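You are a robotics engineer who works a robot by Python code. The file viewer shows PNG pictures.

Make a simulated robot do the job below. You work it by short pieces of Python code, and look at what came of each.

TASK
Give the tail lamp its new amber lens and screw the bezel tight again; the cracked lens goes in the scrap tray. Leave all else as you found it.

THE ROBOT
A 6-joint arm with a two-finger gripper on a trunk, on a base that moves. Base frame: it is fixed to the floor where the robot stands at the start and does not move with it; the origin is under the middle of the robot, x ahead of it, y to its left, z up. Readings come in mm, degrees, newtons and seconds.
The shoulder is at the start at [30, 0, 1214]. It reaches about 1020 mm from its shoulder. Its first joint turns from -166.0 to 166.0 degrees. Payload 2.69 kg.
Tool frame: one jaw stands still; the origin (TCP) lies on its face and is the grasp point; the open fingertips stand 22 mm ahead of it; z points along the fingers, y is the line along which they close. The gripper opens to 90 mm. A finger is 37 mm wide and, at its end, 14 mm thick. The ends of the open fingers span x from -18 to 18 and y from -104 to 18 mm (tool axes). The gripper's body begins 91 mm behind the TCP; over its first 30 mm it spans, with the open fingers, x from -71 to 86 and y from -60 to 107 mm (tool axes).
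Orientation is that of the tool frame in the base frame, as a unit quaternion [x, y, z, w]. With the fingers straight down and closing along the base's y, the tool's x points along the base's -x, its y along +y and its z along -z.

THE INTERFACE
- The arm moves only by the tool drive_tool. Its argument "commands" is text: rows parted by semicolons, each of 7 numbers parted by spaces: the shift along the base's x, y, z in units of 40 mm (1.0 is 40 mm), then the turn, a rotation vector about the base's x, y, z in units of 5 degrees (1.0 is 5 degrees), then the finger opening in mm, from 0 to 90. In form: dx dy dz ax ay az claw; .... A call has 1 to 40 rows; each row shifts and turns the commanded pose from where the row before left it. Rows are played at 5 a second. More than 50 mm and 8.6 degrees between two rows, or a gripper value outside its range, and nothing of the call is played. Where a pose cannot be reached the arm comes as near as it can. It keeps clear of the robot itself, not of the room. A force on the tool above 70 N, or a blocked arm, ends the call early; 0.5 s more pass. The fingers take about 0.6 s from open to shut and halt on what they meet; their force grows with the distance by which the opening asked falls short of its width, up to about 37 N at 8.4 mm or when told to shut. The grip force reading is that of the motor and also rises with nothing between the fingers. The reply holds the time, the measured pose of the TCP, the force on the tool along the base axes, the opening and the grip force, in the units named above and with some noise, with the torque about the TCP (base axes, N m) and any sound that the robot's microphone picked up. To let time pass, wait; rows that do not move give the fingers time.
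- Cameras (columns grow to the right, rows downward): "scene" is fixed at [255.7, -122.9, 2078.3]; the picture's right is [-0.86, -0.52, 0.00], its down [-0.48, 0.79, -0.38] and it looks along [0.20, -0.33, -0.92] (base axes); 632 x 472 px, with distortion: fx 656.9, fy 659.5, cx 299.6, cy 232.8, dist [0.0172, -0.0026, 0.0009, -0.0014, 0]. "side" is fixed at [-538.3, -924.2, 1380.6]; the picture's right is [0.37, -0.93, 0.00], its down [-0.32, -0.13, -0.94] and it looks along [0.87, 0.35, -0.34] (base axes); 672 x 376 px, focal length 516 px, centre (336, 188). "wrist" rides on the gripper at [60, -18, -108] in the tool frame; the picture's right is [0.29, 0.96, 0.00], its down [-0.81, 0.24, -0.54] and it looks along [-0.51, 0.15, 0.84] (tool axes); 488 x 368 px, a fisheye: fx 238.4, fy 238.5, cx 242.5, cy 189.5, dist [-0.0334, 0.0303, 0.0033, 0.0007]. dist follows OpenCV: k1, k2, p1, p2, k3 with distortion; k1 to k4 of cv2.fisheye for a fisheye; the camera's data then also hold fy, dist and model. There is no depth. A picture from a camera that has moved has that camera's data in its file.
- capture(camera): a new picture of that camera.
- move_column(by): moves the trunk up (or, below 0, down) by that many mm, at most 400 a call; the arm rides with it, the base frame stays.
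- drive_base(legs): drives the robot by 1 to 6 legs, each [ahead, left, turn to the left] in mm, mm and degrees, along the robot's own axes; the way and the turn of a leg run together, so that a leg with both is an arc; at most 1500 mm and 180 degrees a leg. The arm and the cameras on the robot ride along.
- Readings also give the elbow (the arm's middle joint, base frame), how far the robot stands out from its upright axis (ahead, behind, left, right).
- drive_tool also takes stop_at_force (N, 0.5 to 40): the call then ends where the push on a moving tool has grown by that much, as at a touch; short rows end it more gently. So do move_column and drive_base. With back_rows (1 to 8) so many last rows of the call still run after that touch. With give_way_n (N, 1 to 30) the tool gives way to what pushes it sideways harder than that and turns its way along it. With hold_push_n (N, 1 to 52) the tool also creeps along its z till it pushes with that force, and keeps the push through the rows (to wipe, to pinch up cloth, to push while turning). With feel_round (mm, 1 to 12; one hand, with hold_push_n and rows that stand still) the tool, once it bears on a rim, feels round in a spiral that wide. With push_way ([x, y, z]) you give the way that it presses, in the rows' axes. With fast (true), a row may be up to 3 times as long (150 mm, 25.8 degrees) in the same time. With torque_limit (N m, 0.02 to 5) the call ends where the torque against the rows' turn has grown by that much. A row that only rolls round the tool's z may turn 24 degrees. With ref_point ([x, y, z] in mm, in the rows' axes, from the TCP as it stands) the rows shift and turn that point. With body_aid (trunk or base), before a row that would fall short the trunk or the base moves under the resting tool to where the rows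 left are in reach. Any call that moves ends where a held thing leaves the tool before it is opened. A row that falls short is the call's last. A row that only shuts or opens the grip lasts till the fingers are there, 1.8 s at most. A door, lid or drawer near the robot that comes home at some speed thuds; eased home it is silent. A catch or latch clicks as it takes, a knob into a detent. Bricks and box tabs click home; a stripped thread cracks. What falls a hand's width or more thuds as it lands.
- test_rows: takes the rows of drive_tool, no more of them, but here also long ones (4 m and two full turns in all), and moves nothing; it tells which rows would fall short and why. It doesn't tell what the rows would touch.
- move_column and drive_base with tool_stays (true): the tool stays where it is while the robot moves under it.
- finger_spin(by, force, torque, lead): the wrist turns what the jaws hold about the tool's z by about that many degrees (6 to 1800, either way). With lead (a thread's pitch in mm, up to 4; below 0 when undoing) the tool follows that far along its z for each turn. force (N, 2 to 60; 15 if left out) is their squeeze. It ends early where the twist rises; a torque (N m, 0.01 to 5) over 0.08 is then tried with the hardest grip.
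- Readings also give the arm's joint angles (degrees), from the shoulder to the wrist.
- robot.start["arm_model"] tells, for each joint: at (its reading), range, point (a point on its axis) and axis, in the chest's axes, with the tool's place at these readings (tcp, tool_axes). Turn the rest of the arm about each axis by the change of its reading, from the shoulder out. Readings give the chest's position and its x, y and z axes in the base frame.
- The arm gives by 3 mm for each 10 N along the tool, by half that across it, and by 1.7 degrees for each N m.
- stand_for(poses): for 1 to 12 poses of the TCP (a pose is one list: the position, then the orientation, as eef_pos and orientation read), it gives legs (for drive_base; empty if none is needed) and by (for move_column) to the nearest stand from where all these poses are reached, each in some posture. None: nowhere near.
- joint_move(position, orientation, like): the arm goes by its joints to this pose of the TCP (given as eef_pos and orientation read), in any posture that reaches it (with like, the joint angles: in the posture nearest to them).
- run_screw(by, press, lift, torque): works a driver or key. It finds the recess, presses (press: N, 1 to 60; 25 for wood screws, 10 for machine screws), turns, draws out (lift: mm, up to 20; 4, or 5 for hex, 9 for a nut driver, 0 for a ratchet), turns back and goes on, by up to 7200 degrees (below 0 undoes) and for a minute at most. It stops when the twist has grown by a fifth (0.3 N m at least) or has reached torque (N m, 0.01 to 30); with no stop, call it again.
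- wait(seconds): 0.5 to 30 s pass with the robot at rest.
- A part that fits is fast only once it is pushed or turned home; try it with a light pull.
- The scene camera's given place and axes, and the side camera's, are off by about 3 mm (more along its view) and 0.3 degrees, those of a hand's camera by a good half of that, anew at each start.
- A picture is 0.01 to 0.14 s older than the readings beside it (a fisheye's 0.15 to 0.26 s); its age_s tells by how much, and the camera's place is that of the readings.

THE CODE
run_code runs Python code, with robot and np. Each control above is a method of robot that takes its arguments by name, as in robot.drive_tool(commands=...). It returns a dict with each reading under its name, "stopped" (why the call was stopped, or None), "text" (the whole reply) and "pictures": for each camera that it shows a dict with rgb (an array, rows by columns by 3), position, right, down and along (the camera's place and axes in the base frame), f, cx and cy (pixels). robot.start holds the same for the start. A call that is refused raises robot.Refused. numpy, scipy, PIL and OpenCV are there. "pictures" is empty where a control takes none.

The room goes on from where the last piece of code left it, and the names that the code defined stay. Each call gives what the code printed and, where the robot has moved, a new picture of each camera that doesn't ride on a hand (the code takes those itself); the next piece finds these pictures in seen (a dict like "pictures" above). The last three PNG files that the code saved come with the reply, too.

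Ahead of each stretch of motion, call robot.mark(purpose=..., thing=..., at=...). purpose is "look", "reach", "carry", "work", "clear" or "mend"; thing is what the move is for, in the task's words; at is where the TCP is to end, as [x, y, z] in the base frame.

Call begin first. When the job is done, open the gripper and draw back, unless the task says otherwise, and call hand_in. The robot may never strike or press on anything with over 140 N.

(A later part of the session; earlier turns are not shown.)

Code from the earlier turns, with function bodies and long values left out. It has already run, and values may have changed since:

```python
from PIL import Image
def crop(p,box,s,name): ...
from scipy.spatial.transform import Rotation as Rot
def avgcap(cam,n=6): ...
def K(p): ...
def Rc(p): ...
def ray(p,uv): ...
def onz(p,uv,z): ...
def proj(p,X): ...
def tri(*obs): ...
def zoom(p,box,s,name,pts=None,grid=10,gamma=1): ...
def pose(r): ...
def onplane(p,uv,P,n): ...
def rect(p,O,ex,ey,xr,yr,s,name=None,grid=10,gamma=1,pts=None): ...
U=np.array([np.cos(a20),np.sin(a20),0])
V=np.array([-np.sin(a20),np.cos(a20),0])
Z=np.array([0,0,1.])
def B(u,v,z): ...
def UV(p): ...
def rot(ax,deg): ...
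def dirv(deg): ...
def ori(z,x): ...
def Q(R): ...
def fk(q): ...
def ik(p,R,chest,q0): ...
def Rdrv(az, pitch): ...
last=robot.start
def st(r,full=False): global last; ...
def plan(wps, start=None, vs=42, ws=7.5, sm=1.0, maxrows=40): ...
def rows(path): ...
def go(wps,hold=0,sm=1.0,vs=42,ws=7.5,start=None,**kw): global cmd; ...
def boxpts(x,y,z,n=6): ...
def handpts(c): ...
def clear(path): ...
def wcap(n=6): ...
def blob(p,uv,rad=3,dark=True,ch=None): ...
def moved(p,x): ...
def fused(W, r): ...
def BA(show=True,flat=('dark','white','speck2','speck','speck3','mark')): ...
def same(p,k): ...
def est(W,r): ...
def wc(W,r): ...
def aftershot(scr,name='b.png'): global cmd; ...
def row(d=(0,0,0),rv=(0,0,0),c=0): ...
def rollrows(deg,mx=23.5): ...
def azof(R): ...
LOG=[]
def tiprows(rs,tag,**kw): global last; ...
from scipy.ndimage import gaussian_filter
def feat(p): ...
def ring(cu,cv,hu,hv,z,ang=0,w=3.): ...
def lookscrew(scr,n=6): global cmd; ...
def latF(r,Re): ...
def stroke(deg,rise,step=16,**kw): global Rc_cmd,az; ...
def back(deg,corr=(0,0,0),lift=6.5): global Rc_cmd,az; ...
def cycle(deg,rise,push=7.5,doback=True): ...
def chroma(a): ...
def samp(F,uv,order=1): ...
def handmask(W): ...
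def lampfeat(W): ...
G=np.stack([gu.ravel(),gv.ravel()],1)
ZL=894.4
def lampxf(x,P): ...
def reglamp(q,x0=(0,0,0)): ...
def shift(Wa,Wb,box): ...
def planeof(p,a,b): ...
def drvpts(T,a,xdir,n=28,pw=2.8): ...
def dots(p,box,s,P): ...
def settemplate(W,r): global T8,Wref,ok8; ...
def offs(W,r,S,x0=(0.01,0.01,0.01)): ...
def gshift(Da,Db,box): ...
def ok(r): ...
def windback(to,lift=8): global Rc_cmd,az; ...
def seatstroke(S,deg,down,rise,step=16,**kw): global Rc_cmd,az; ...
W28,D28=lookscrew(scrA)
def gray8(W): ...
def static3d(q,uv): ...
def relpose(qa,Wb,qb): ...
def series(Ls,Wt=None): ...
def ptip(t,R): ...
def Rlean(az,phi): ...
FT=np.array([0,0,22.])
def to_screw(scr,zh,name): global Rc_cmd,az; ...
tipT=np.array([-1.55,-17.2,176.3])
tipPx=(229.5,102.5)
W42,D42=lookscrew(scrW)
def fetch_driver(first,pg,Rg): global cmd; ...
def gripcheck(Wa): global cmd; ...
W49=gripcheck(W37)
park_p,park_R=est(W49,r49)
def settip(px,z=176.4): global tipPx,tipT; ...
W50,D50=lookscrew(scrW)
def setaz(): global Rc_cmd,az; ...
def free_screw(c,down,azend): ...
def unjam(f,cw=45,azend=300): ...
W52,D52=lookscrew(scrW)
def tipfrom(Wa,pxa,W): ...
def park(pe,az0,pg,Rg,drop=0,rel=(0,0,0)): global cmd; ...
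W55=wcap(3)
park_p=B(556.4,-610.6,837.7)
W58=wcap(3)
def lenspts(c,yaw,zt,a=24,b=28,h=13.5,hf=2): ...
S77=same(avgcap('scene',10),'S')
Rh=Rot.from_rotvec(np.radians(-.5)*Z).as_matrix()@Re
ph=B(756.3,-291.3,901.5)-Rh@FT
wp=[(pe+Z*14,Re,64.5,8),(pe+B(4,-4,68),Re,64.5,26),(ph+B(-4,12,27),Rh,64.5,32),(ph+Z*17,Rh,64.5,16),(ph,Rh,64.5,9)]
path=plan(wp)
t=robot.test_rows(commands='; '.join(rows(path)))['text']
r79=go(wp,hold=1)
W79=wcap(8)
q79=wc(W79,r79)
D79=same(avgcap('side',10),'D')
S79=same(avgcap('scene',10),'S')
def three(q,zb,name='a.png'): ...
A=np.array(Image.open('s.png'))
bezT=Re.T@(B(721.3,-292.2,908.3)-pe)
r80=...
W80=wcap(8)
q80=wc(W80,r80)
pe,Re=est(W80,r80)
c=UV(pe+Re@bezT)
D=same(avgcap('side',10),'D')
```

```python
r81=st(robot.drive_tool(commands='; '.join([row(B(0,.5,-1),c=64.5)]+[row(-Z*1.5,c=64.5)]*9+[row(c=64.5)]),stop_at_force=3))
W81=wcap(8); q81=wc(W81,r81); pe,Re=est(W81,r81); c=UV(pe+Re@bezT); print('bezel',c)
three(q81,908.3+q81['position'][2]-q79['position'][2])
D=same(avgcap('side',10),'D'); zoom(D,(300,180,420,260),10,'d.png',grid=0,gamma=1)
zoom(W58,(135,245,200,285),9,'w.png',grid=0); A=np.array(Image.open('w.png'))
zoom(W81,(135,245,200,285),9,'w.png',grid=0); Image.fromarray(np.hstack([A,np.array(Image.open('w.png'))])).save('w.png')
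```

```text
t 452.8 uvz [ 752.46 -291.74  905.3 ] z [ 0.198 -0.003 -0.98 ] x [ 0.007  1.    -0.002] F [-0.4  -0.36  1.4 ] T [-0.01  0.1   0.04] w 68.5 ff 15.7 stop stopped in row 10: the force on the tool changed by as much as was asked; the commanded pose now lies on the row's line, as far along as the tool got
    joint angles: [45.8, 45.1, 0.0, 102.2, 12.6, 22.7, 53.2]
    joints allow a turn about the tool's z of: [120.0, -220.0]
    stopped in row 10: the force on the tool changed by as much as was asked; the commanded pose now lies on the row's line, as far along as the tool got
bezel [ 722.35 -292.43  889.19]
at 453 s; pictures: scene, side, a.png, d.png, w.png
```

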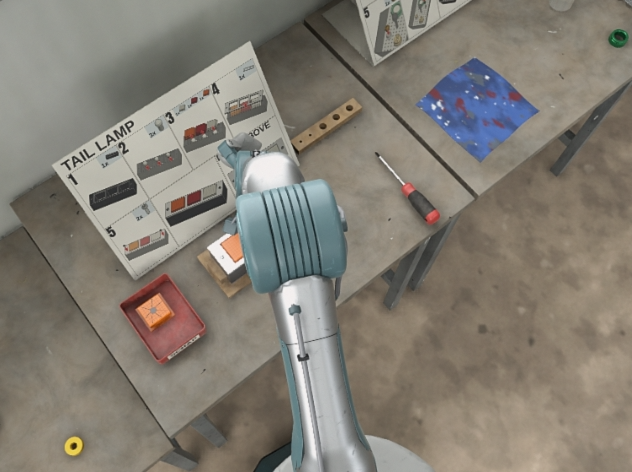

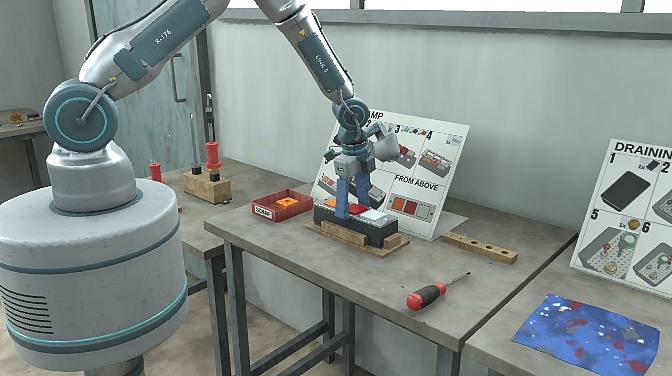

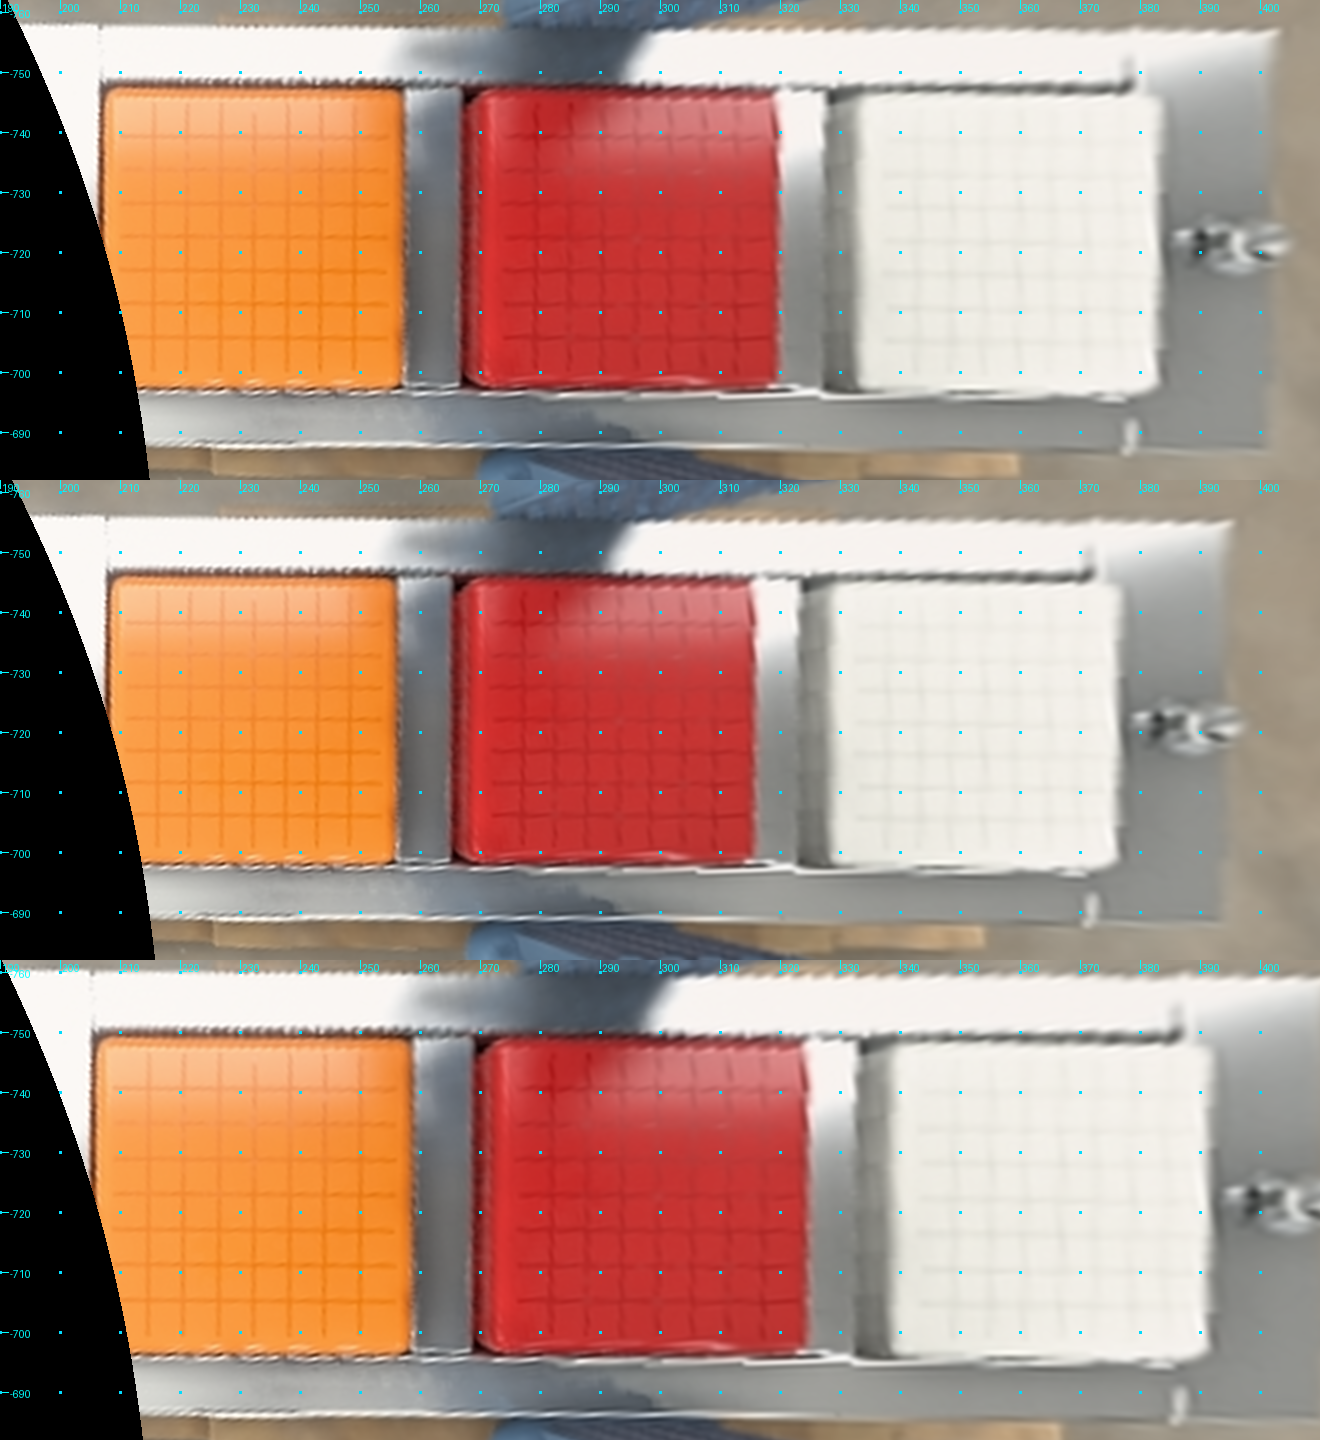

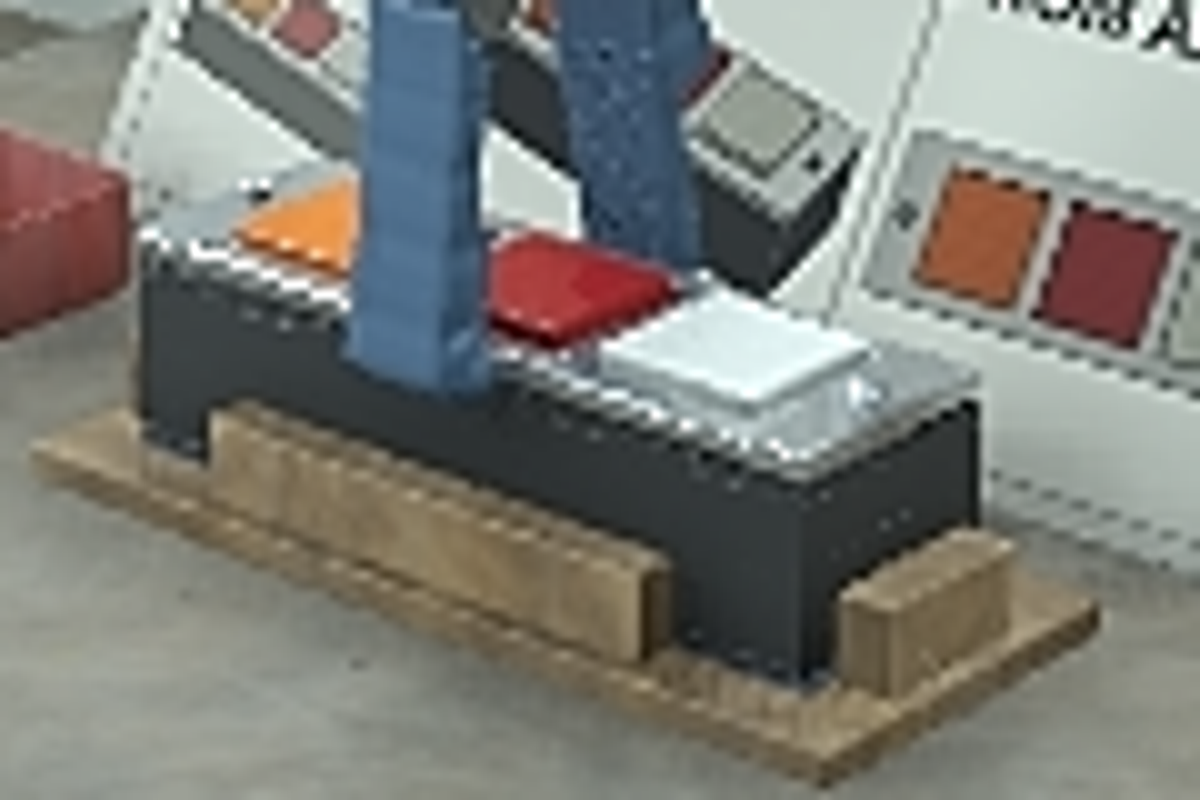

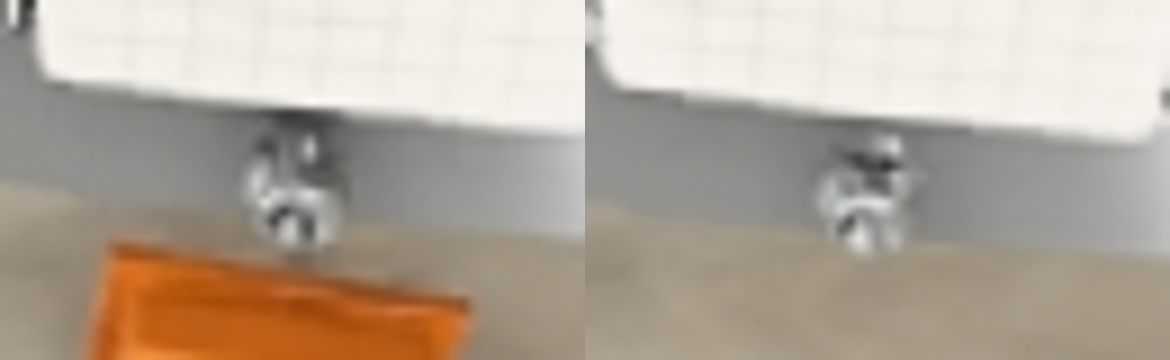

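```python
robot.mark(purpose='clear',thing='bezel',at=list(pe+Z*30))
r82=st(robot.drive_tool(commands='; '.join([row(c=69),row(c=72),row(U*1.2,c=76)])))
W82=wcap(3); pe,Re=est(W82,r82); cmd=(pe,Re,76); assert np.linalg.norm(r82['contact_force'])<3
r83=fetch_driver([(pe+B(2,0,6),Re,79,5),(pe+B(2,-3,40),Re,80,20)],park_p,park_R)
W83=wcap(4)
zoom(W49 if 'W49' in globals() else W55,(160,85,270,240),5,'w.png',grid=20); A=np.array(Image.open('w.png'))
zoom(W83,(160,85,270,240),5,'w.png',grid=20); Image.fromarray(np.hstack([A,np.array(Image.open('w.png'))])).save('w.png')
S83=same(avgcap('scene',10),'S'); rect(S83,B(0,0,888),-V,-U,(170,420),(-775,-670),4.9,'s.png',gamma=1.5)
D=same(avgcap('side',10),'D'); zoom(D,(300,185,420,265),9,'d.png',grid=0,gamma=1)
```

```text
t 453.9 uvz [ 755.07 -291.32  904.3 ] z [ 0.192 -0.004 -0.981] x [ 0.005  1.    -0.003] F [ 0.07  0.98 -0.9 ] T [ 0.   -0.01  0.01] w 75.7 ff 0.0 stop None
    joint angles: [45.5, 45.4, 0.0, 101.7, 12.0, 22.9, 54.0]
    joints allow a turn about the tool's z of: [120.0, -220.0]
t 459.8 uvz [ 553.69 -614.59  846.8 ] z [ 0.994 -0.076 -0.08 ] x [ 0.07 -0.12  0.99] F [ 0.4  -0.81 -0.3 ] T [0.03 0.04 0.  ] w 47.5 ff 0.0 stop None
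    joint angles: [98.5, 79.3, 0.0, 83.3, 103.7, 81.1, 23.3]
    joints allow a turn about the tool's z of: [140.0, -190.0]
   rows 24 err [-2.4  -0.03  0.1 ] [ 0.3   0.26 -0.44]
t 461.1 uvz [ 558.04 -611.62  837.4 ] z [ 0.995 -0.065 -0.073] x [ 0.066 -0.112  0.992] F [0.19 0.07 4.8 ] T [-0.03  0.13 -0.02] w 39.6 ff 0.0 stop None
    joint angles: [98.1, 80.7, 0.0, 82.2, 103.7, 81.5, 22.7]
    joints allow a turn about the tool's z of: [150.0, -190.0]
   rows 4 err [ 1.64 -1.02 -0.3 ] [-0.13 -0.09  0.24]
t 462.2 uvz [ 558.04 -611.62  837.2 ] z [ 0.995 -0.066 -0.077] x [ 0.07  -0.11   0.992] F [0.29 0.96 4.9 ] T [-0.04  0.19 -0.02] w 28.3 ff 36.9 stop None
    mean force: [1.11, 1.01, 4.47]
    joint angles: [98.1, 80.6, 0.0, 82.3, 103.7, 81.2, 22.6]
    joints allow a turn about the tool's z of: [150.0, -190.0]
   rows 3 err [ 1.64 -1.02 -0.5 ] [-0.25  0.15  0.16]
at 462 s; pictures: scene, side, w.png, s.png, d.png
```

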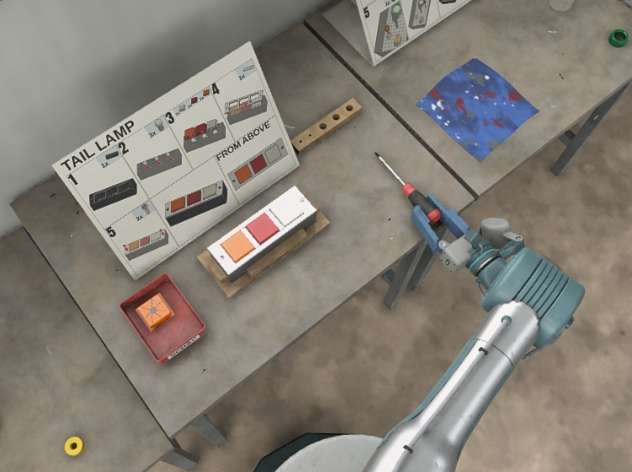

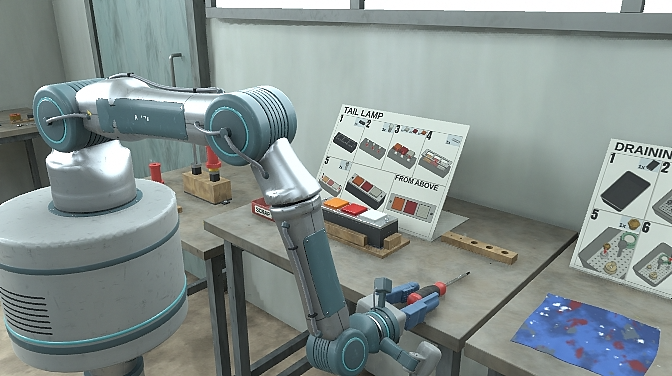

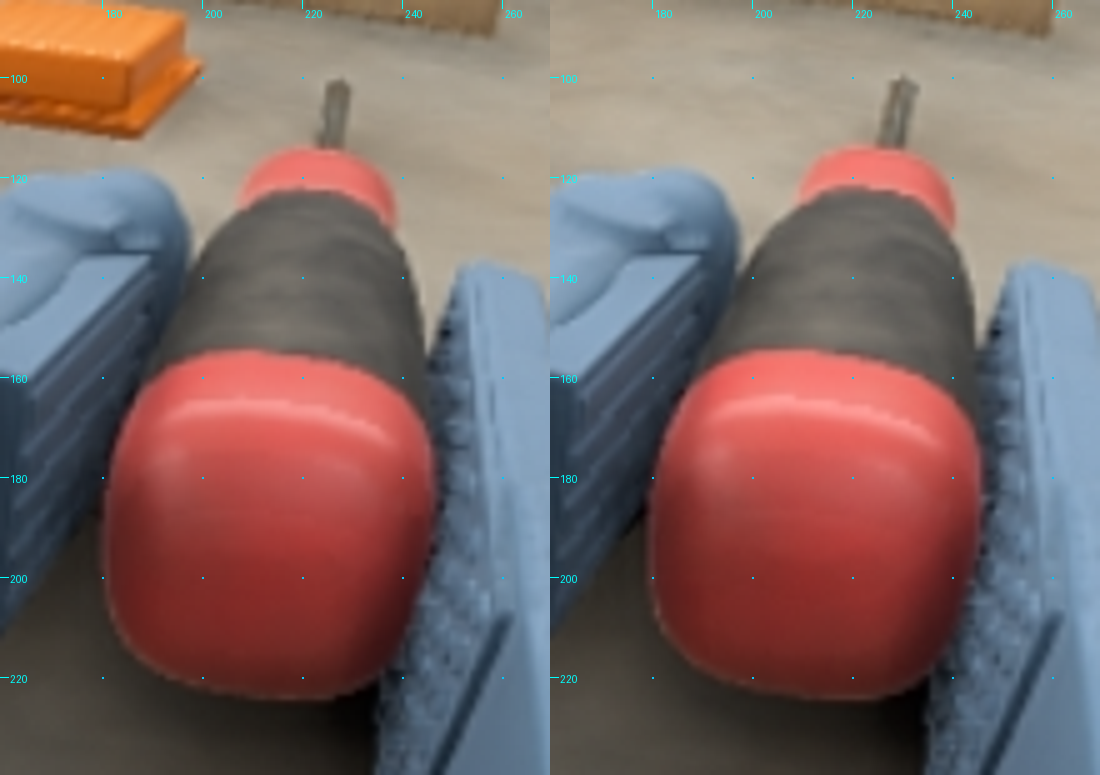

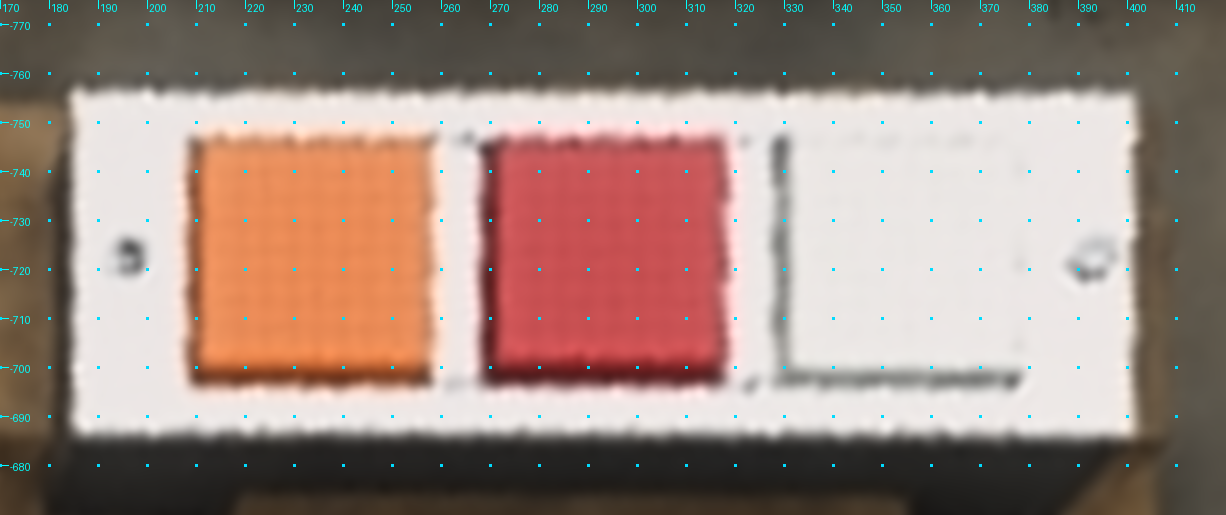

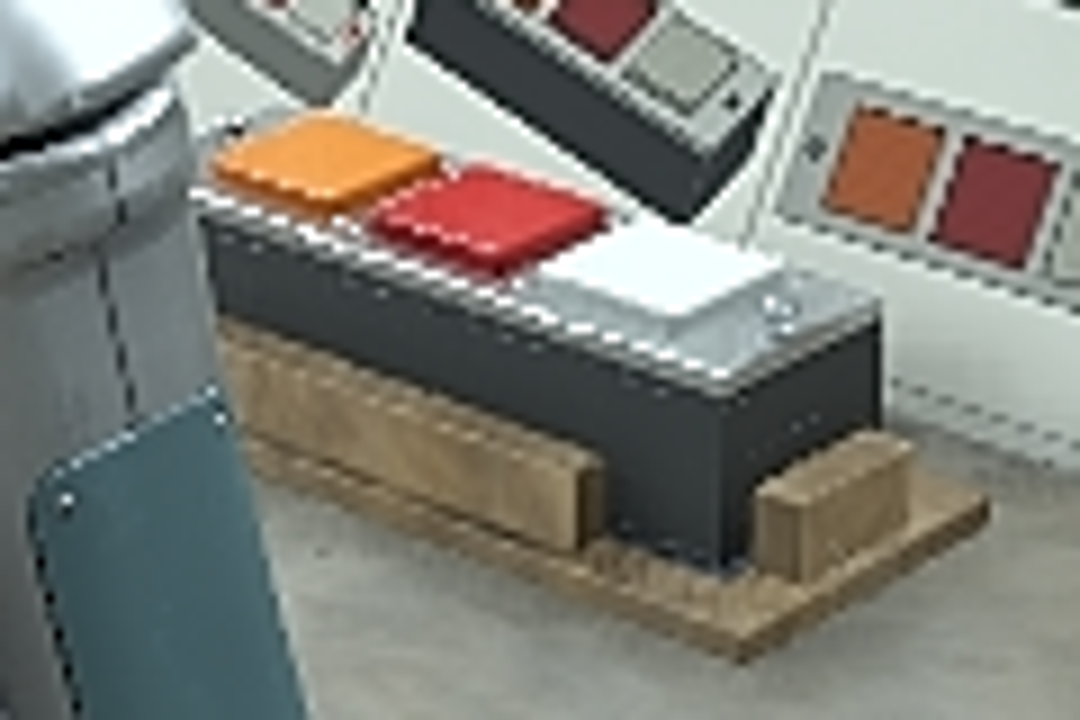

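```python
Image.fromarray(np.hstack([W42['rgb'],W28['rgb']]).astype(np.uint8)).resize((1464,552),Image.BICUBIC).save('w.png')
print(tipPx,tipT,G.shape,G.min(0),G.max(0),ZL)
print(tipfrom(W52,tipPx,W83),tipfrom(W52,tipPx,W49),tipfrom(W52,tipPx,W50))
```

```text
(228.9, 102.6) [ -1.936 -17.826 176.4  ] (10800, 2) [ 693. -384.] [ 752. -205.] 894.4
collar [ 0.008 -0.592] butt [-0.354  0.883]
collar [-1.2   -0.368] butt [-0.074  0.897]
collar [-0.144 -0.192] butt [-0.078  0.718]
[229.236 100.77 ] [226.884 101.146] [228.721 101.614]
at 462 s; pictures: w.png
```

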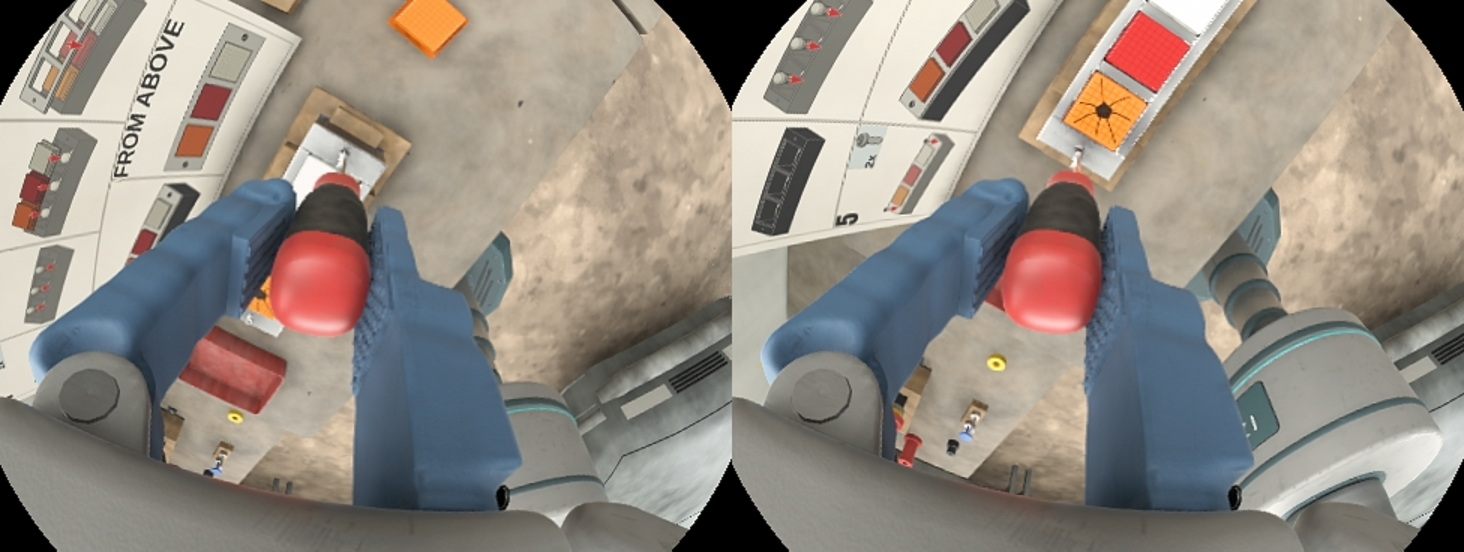

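```python
settip((229.6,101.3)); pe,Re=est(W83,r83); cmd=(pe-Z*.7,Re,0)
az=286.; Rv=Rdrv(az,0); scrA=B(722.3,-194.3,894); pv=ptip(B(722.3,-194.3,901),Rv)
wp=[(pe+Z*50,Re,0,25),(B(590,-585,985),Rdrv(-3,58)),(ptip(B(715,-510,925),Rdrv(10,22)),Rdrv(10,22))]
for a,v in ((70,-400),(180,-290)): wp.append((ptip(B(700,v,945),Rdrv(a,0)),Rdrv(a,0)))
wp+=[(pv+Z*24,Rv),(pv,Rv,0,12)]
path=plan(wp,ws=12,vs=45); print(len(path),clear(path)); print([UV(p+R@tipT).round().astype(int).tolist() for p,R,c in path[::2]])
t=robot.test_rows(commands='; '.join(rows(path[::2]+[path[-1]])))['text']; assert 'every row' in t,t
robot.mark(purpose='carry',thing='screwdriver',at=list(pv))
r84=go(wp,ws=12,vs=45,fast=True); Rc_cmd=Rv; assert ok(r84)
W84=gripcheck(W28); print(tipfrom(W52,(228.9,102.6),W84))
W84,D84=lookscrew(scrA)
```

```text
[ -0.166 -17.472 176.4  ]
36 [255, 255, 257, 259, 260, 265, 265, 262, 260, 250, 235, 223, 186, 165, 155, 159, 161, 157, 157, 161, 170, 184, 204, 222, 216, 206, 196, 189, 183, 180, 179, 178, 174, 169, 164, 163]
[[735, -605, 824], [735, -605, 849], [742, -592, 880], [740, -562, 894], [723, -520, 914], [710, -472, 927], [703, -430, 934], [699, -399, 944], [695, -377, 945], [694, -355, 945], [695, -332, 945], [698, -306, 945], [704, -282, 943], [712, -263, 939], [718, -241, 934], [722, -218, 929], [722, -196, 923], [722, -194, 903]]
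t 470.1 uvz [ 705.42 -199.04 1075.6 ] z [-0.005 -0.004 -1.   ] x [ 0.268 -0.963  0.003] F [ 0.5  -0.78 -0.4 ] T [ 0.01  0.06 -0.04] w 28.3 ff 37.0 stop None
    joint angles: [36.6, 24.7, 0.0, 105.6, -0.4, 49.6, -122.0]
    joints allow a turn about the tool's z of: [290.0, -50.0]
   rows 35 err [-0.13  0.24 -1.8 ] [-0.25  0.26 -0.46]
[-0.64  1.1 ] [-0.18  1.79]
collar [-0.184 -0.416] butt [-0.276  0.561]
[228.832 101.368]
at 470 s; pictures: scene, side, b.png, a.png
```

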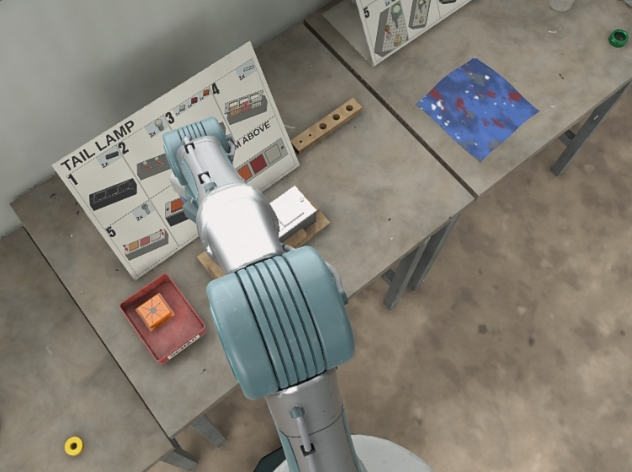

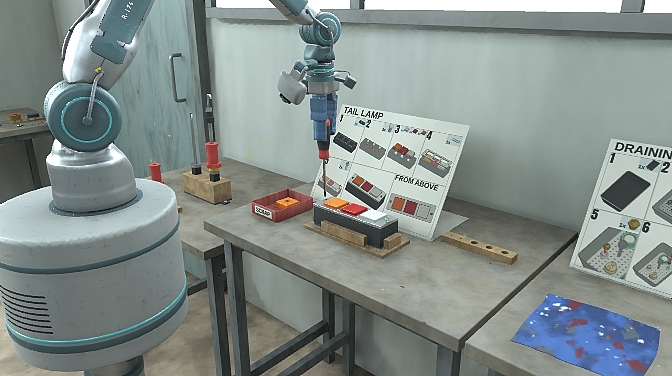

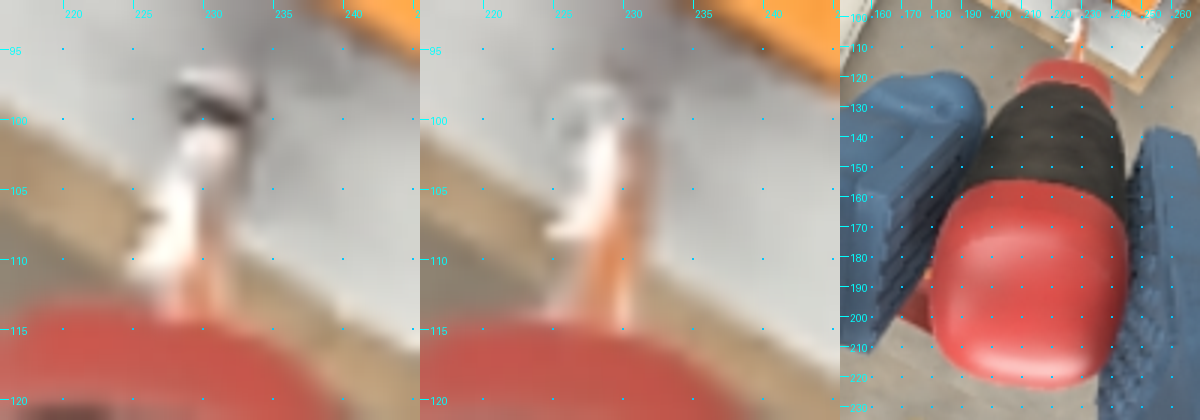

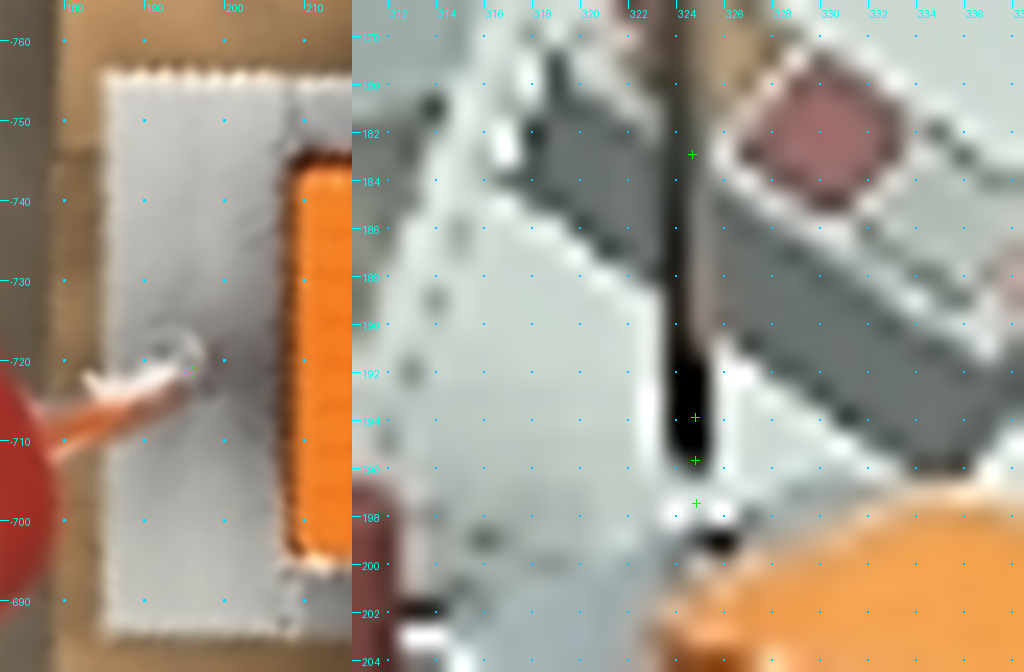

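```python
settip((229.6,101.9)); pe,Re=est(W84,r84); q=wc(W84,r84); zt=(pe+Re@tipT)[2]
print('tip',UV(onz(q,tipPx,zt)),UV(pe+Re@tipT))
def edgepos(prof,xs):
    g=np.abs(np.gradient(gaussian_filter(prof,(2,0)),axis=0)).sum(1); i=int(np.argmax(g[3:-3]))+3; a=slice(max(i-4,0),i+5); w=np.clip(g[a]-g[i]*.5,0,None)
    return float((xs[a]*w).sum()/w.sum())
def bezend(q,end,zb=888):
    # middle of the bezel's end plate from its three outer edges -> screw place
    v0=-185.2 if end=='A' else -401.2; sg=-1 if end=='A' else 1
    vr=sorted((v0+sg*2,v0+sg*21)); o=[]
    for u0 in (686.3,756.3):
        a=rect(q,B(0,0,zb),U,V,(u0-4,u0+4),vr,4); o.append(edgepos(np.median(a,0),np.arange(u0-4,u0+4,.25)))
    for ur in ((689,704),(735,753)):
        a=rect(q,B(0,0,zb),V,U,(v0-4,v0+4),ur,4); o.append(edgepos(np.median(a,0),np.arange(v0-4,v0+4,.25)))
    return np.array([(o[0]+o[1])/2,(o[2]+o[3])/2+sg*9.5]),np.round(o,2)
for k,end,Wa,pxa in (('26','A',W28,(230.8,101.7)),('27','A',W28,(230.8,101.7)),('28','A',W28,(230.8,101.7)),('54','A',W84,tipPx),('84','A',W84,tipPx),('42','W',W84,tipPx),('52','W',W84,tipPx)):
    W_,r_=globals()['W'+k],globals()['r'+k]; q_=wc(W_,r_); p_,R_=est(W_,r_); s,o=bezend(q_,end)
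    px=tipfrom(W84,tipPx,W_); t=UV(onz(q_,px,(p_+R_@tipT)[2])); print(k,s.round(2),o,px.round(1),'off',(t[:2]-s).round(2),'F',UV(latF(r_,R_)))
```

```text
[ -0.869 -17.263 176.4  ]
tip [ 718.17 -195.56  899.71] [ 720.18 -194.17  899.71]
collar [ 0.672 -0.792] butt [ 0.106 -0.727]
26 [ 720.77 -197.08] [ 685.98  755.56 -187.89 -187.27] [230.7 101.2] off [-0.5  0.6] F [-2.4   0.04 11.7 ]
collar [ 0.704 -0.992] butt [ 0.078 -0.708]
27 [ 720.82 -196.01] [ 685.91  755.74 -186.63 -186.39] [230.8 100.8] off [-0.74  1.02] F [-1.77 -0.43 11.84]
collar [ 0.84  -0.936] butt [ 0.083 -0.823]
28 [ 721.35 -196.2 ] [ 686.4   756.31 -186.73 -186.66] [231. 101.] off [-0.9   0.63] F [-0.83  1.05  9.38]
collar [-0.304  0.208] butt [ 0.299 -0.515]
54 [ 721.79 -196.01] [ 686.92  756.67 -188.37 -184.64] [228.8 102.7] off [-1.8  0.5] F [1.84 0.47 1.8 ]
collar [ 0. -0.] butt [-0.  0.]
84 [ 721.01 -194.64] [ 685.99  756.02 -185.09 -185.2 ] [229.6 101.9] off [-2.84 -0.92] F [-0.29  0.09  0.6 ]
collar [0.32 0.32] butt [ 0.018 -0.253]
42 [ 718.88 -393.88] [ 683.93  753.82 -403.36 -403.41] [230.1 102.7] off [-1.07  0.1 ] F [ 0.03  0.74 -0.2 ]
collar [0.064 0.432] butt [ 0.299 -0.538]
52 [ 721.01 -392.29] [ 685.85  756.17 -402.13 -401.45] [229.4 103.1] off [-2.52 -0.22] F [-0.14 -0.93  3.8 ]
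at 470 s; pictures: none, as the robot has not moved
```

```python
robot.mark(purpose='work',thing='bezel screw',at=list(pe-Z*8))
r=tiprows([row(B(1.6,1.1,-1),B(.2,-.2,0)),row(-Z*2.5),row(-Z*2.5),row(-Z*2),row()],'seat'); f=setaz(); W85=wcap(3); r85=r
assert ok(r) and f[2]<13
r=tiprows([row(-Z*.05,-Z*4)]+[row(-Z*.12,-Z*8)]*12+[row()]*2,'cw',torque_limit=.16); f=setaz()
W86,D86=lookscrew(scrA); r86=r
```

```text
seat t 471.3 tip [ 722.2  -193.47  894.45] lean [0.62 0.04] F [0.82 1.26 0.8 ] T [ 0.1  -0.07  0.  ] j7 -122.8 w 28.3  []
   az 285.6 tipF [0.32 0.55 1.8 ]
cw t 474.3 tip [ 722.64 -196.6   893.02] lean [ 0.3  -0.39] F [ 1.08 -1.14  2.96] T [-0.27 -0.22 -0.03] j7 -19.4 w 28.3  []
   az 185.5 tipF [ 1.2  -1.26  3.96]
at 474 s; pictures: scene, side, a.png
```

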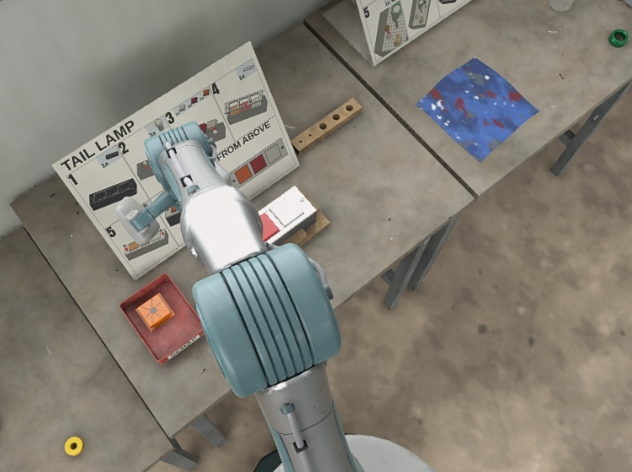

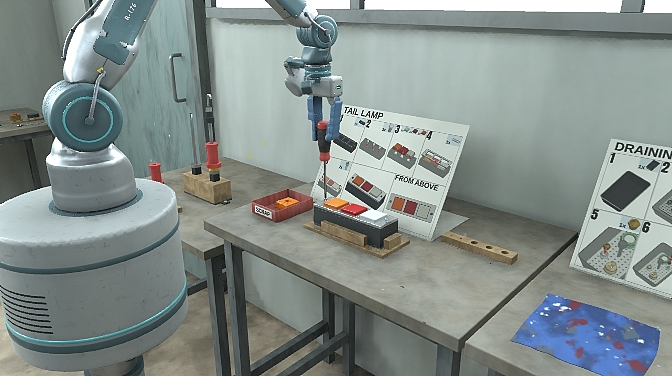

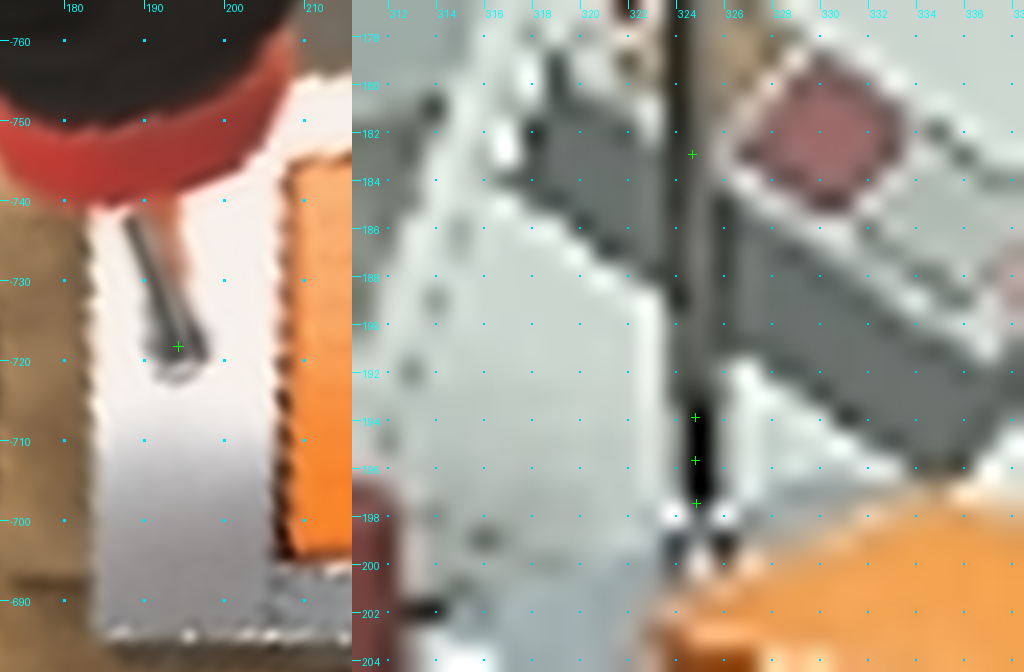

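```python
tipT=tipT+np.array([1.5,1.0,0])
def cw(deg,down,lat=(0,0),step=16,pre=[],tl=.16,tag='cw'):
    global az,Rc_cmd
    n=int(np.ceil(deg/step+1)); w=np.ones(n); w[0]=w[-1]=.5; w/=w.sum(); k=np.zeros(n); k[:3]=1/min(3,n)
    r=tiprows(pre+[row(-Z*down*x+B(lat[0],lat[1],0)*y,-Z*deg*x) for x,y in zip(w,k)]+[row()]*2,tag,fast=bool(step>8.6),torque_limit=tl)
    if r['stopped']: return r,setaz()
    az-=deg; Rc_cmd=Rdrv(az,0); f=latF(r,Rc_cmd); print('      az',az,'tipF',UV(f)); return r,f
az=186.; Rc_cmd=Rdrv(az,0)
r,f=cw(178,1.3,(1.2,-1.4)); assert ok(r) and LOG[-1][1][2]-176.4<894
r=windback(282,5+.45*f[2]); assert ok(r)
def offn(end):
    W=wcap(4); q=wc(W,last); p_,R_=est(W,last); s,o=bezend(q,end); px=tipfrom(W84,tipPx,W); zt=(p_+R_@tipT)[2]; t=UV(onz(q,px,zt))
    print('   screw',s.round(2),o,'px',px.round(1),'off',(t[:2]-s).round(2),'zt',round(zt,1)); return t[:2]-s,zt,W
o,zt,W=offn('A')
```

```text
cw t 477.5 tip [ 721.98 -193.77  891.98] lean [-0.03 -0.15] F [ 0.06 -0.71  6.59] T [-0.05  0.09  0.  ] j7 155.5 w 28.3  []
      az 8.0 tipF [-0.45 -0.9   7.59]
back t 481.4 tip [ 722.7  -194.78  899.17] lean [ 0.12 -0.29] F [-0.5  -0.08 -1.3 ] T [0.01 0.04 0.01] j7 -117.8 w 28.3  []
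collar [0.096 0.064] butt [ 0.023 -0.101]
   screw [ 721.49 -195.32] [ 686.67  756.3  -185.79 -185.86] px [229.7 102.1] off [-0.52  1.07] zt 899.2
at 481 s; pictures: scene, side
```

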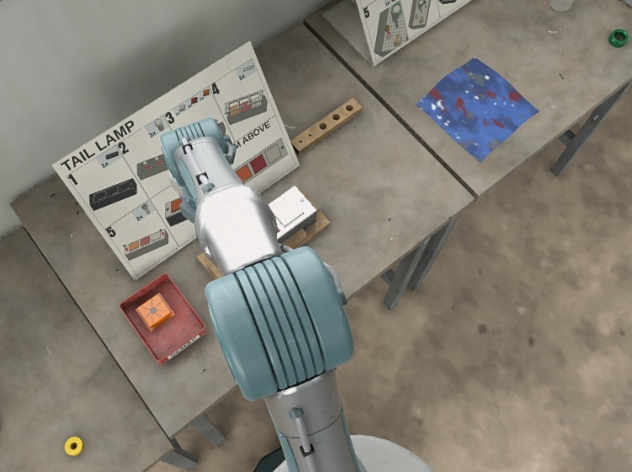

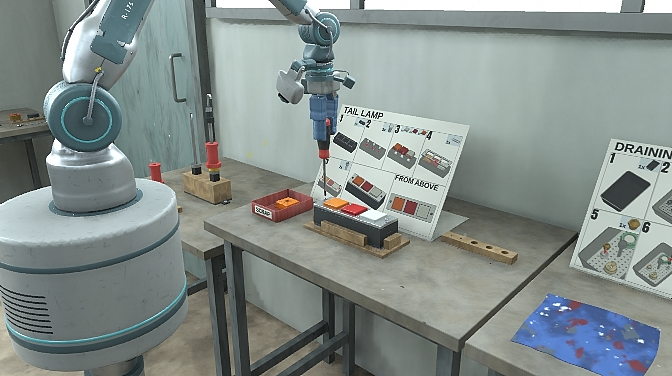

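```python
OT=np.array([-1.3,.5]); zs=892.0; ends=[LOG[-2]]
def seatcw(end,deg=274,step=16,extra=1.8,tl=.16):
    global zs
    o,zt,W=offn(end); c=OT-o; assert np.linalg.norm(c)<4.5; dn=zt-zs+extra; assert 3<dn<13
    pre=[row(B(c[0],c[1],-.5)),row(-Z*(dn-.5)*.4),row(-Z*(dn-.5)*.6)]
    r,f=cw(deg,.8*deg/360,step=step,pre=pre,tl=tl); z=(LOG[-1][1]+LOG[-1][2]@tipT)[2]; ends.append(LOG[-1])
    good=z<zs+1.3
    if good: zs=(zs-.8*deg/360+z)/2
    return r,f,good
for i in range(2):
    r,f,good=seatcw('A')
    if not(ok(r) and good): break
    r=windback(282,5+.4*f[2]); assert ok(r)
series(ends); print(zs)
```

```text
collar [0.096 0.064] butt [ 0.023 -0.097]
   screw [ 721.49 -195.33] [ 686.68  756.3  -185.8  -185.86] px [229.7 102.1] off [-0.52  1.08] zt 899.2
cw t 486.2 tip [ 723.22 -193.84  891.85] lean [-0.27  0.41] F [-0.11  0.76  3.97] T [ 0.16 -0.03 -0.02] j7 154.4 w 28.3  []
      az 8 tipF [0.17 0.54 4.97]
back t 490.0 tip [ 720.93 -197.16  898.77] lean [ 0.13 -0.52] F [-0.32 -0.01 -0.8 ] T [-0.04  0.01  0.  ] j7 -117.9 w 28.3  []
collar [0.08  0.216] butt [-0.014 -0.166]
   screw [ 721.55 -194.77] [ 686.5   756.61 -185.24 -185.29] px [229.8 102.4] off [-2.5  -1.48] zt 898.8
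cw t 494.9 tip [ 722.88 -194.25  890.62] lean [ 0.1 -0.1] F [-0.71 -1.44  8.18] T [-0.09  0.17  0.02] j7 154.7 w 28.3  []
      az 8 tipF [-0.9  -1.28  9.18]
back t 498.7 tip [ 722.17 -192.61  895.75] lean [ 0.31 -0.47] F [ 0.07 -0.19 -1.  ] T [-0.01 -0.01 -0.01] j7 -117.9 w 28.3  []
cw 477.5 [ 721.98 -193.77  891.98] 78 0.0 F 7.6 butt [ 0. -0.] collar [ 0. -0.]
cw 486.2 [ 722.47 -193.73  891.32] 78 0.028 F 5.0 butt [-0.05 -0.17] collar [0.   0.25]
cw 494.9 [ 722.75 -193.57  890.75] 78 0.056 F 9.2 butt [-0.02 -0.29] collar [0.02 0.25]
890.8165213286072
at 499 s; pictures: scene, side
```

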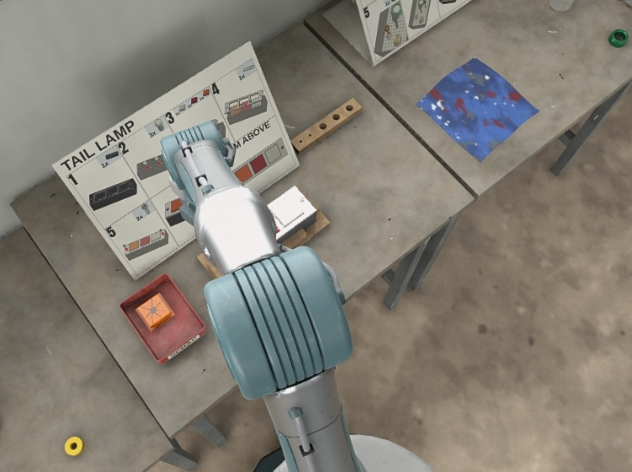

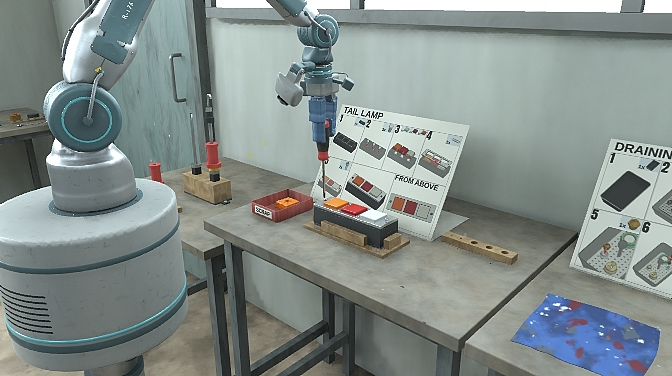

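```python
for step in (16,8.5):
    r,f,good=seatcw('A',step=step)
    if not(ok(r) and good): break
    r=windback(282,5+.4*f[2]); assert ok(r)
series(ends); print(zs)
```

```text
collar [-0.     0.352] butt [ 0.    -0.212]
   screw [ 721.9  -194.19] [ 686.99  756.81 -184.76 -184.63] px [229.6 102.7] off [-1.66  3.05] zt 895.7
cw t 503.5 tip [ 723.28 -194.19  890.98] lean [-0.07  0.2 ] F [ 0.    0.69 -0.52] T [ 0.12 -0.06  0.01] j7 154.4 w 28.3  []
      az 8 tipF [0.33 0.72 0.48]
back t 507.4 tip [ 722.79 -196.32  896.  ] lean [-0.03 -0.15] F [-0.46 -0.49 -0.8 ] T [0.01 0.04 0.01] j7 -118.3 w 28.3  []
collar [0.064 0.32 ] butt [-0.    -0.193]
   screw [ 721.06 -195.13] [ 686.11  756.   -185.68 -185.58] px [229.7 102.6] off [-0.23 -0.05] zt 896.0
cw t 515.6 tip [ 722.63 -193.81  889.53] lean [0.27 0.51] F [ 0.74 -0.17  3.9 ] T [ 0.04 -0.12 -0.01] j7 153.6 w 28.3  []
      az 8 tipF [ 0.71 -0.1   4.9 ]
back t 519.4 tip [ 721.03 -196.76  896.53] lean [ 0.2 -0.2] F [ 0.93 -0.51  0.  ] T [-0.04  0.04 -0.01] j7 -118.6 w 28.3  []
cw 477.5 [ 721.98 -193.77  891.98] 78 0.0 F 7.6 butt [ 0. -0.] collar [ 0. -0.]
cw 486.2 [ 722.47 -193.73  891.32] 78 0.028 F 5.0 butt [-0.05 -0.17] collar [0.   0.25]
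cw 494.9 [ 722.75 -193.57  890.75] 78 0.056 F 9.2 butt [-0.02 -0.29] collar [0.02 0.25]
cw 503.5 [ 722.74 -193.76  890.15] 78 0.035 F 0.5 butt [-0.   -0.24] collar [0.02 0.28]
cw 515.6 [ 722.53 -193.83  889.49] 78 0.035 F 4.9 butt [-0.   -0.23] collar [-0.04  0.28]
889.7555250450857
at 519 s; pictures: scene, side
```

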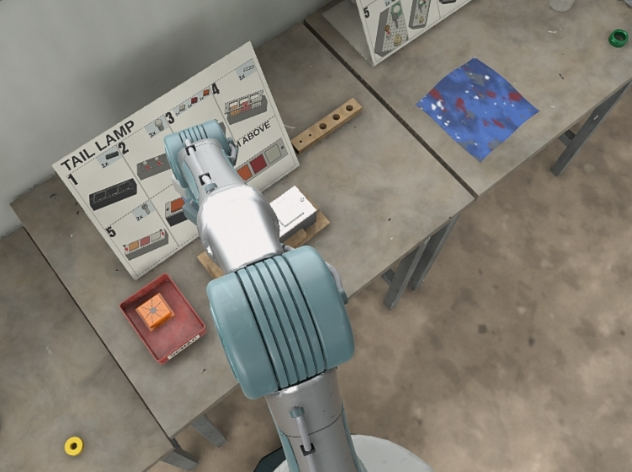

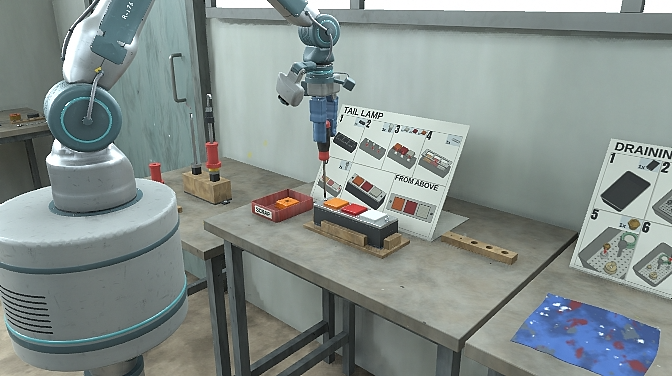

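```python
zs=889.5
r,f,good=seatcw('A',step=8.5,extra=3.5); print(r['text'])
W87,D87=lookscrew(scrA); r87=r
```

```text
collar [0.032 0.24 ] butt [-0.005 -0.166]
   screw [ 721.08 -196.  ] [ 686.1   756.07 -186.53 -186.48] px [229.7 102.5] off [-1.87  0.18] zt 896.5
cw t 528.0 tip [ 723.27 -194.15  889.43] lean [0.51 0.16] F [ 0.45 -0.47  9.69] T [ 0.04 -0.05  0.1 ] j7 153.7 w 28.3  []
      az 8 tipF [ 0.35 -0.67 10.69]
t: 528.0
eef_pos: [607.8, -445.0, 1066.0]
orientation: [0.995, -0.1, 0.005, 0.0]
contact_force: [1.1, 0.0, 10.2]
mean force: [0.26, -0.59, 9.69]
ft_torque: [0.02, -0.06, 0.1]
gripper_width: 28.3
finger_force: 36.9
joint angles: [37.5, 28.0, 0.0, 102.2, 0.4, 49.2, 153.7]
elbow: [354.1, -249.7, 1515.4]
joints allow a turn about the tool's z of: [10.0, -320.0]
trunk travel left (down, up): [-246.0, 294.0]
robot x, y, heading: [148.3, -117.8, -0.2]
stands out: [548.0, 270.0, 270.0, 443.0]
chest position: [149.5, -117.4, 1176.1]
chest axes: [[1.0, -0.0022, -0.0019], [0.0022, 1.0, 0.0013], [0.0019, -0.0013, 1.0]]
at 528 s; pictures: scene, side, a.png
```

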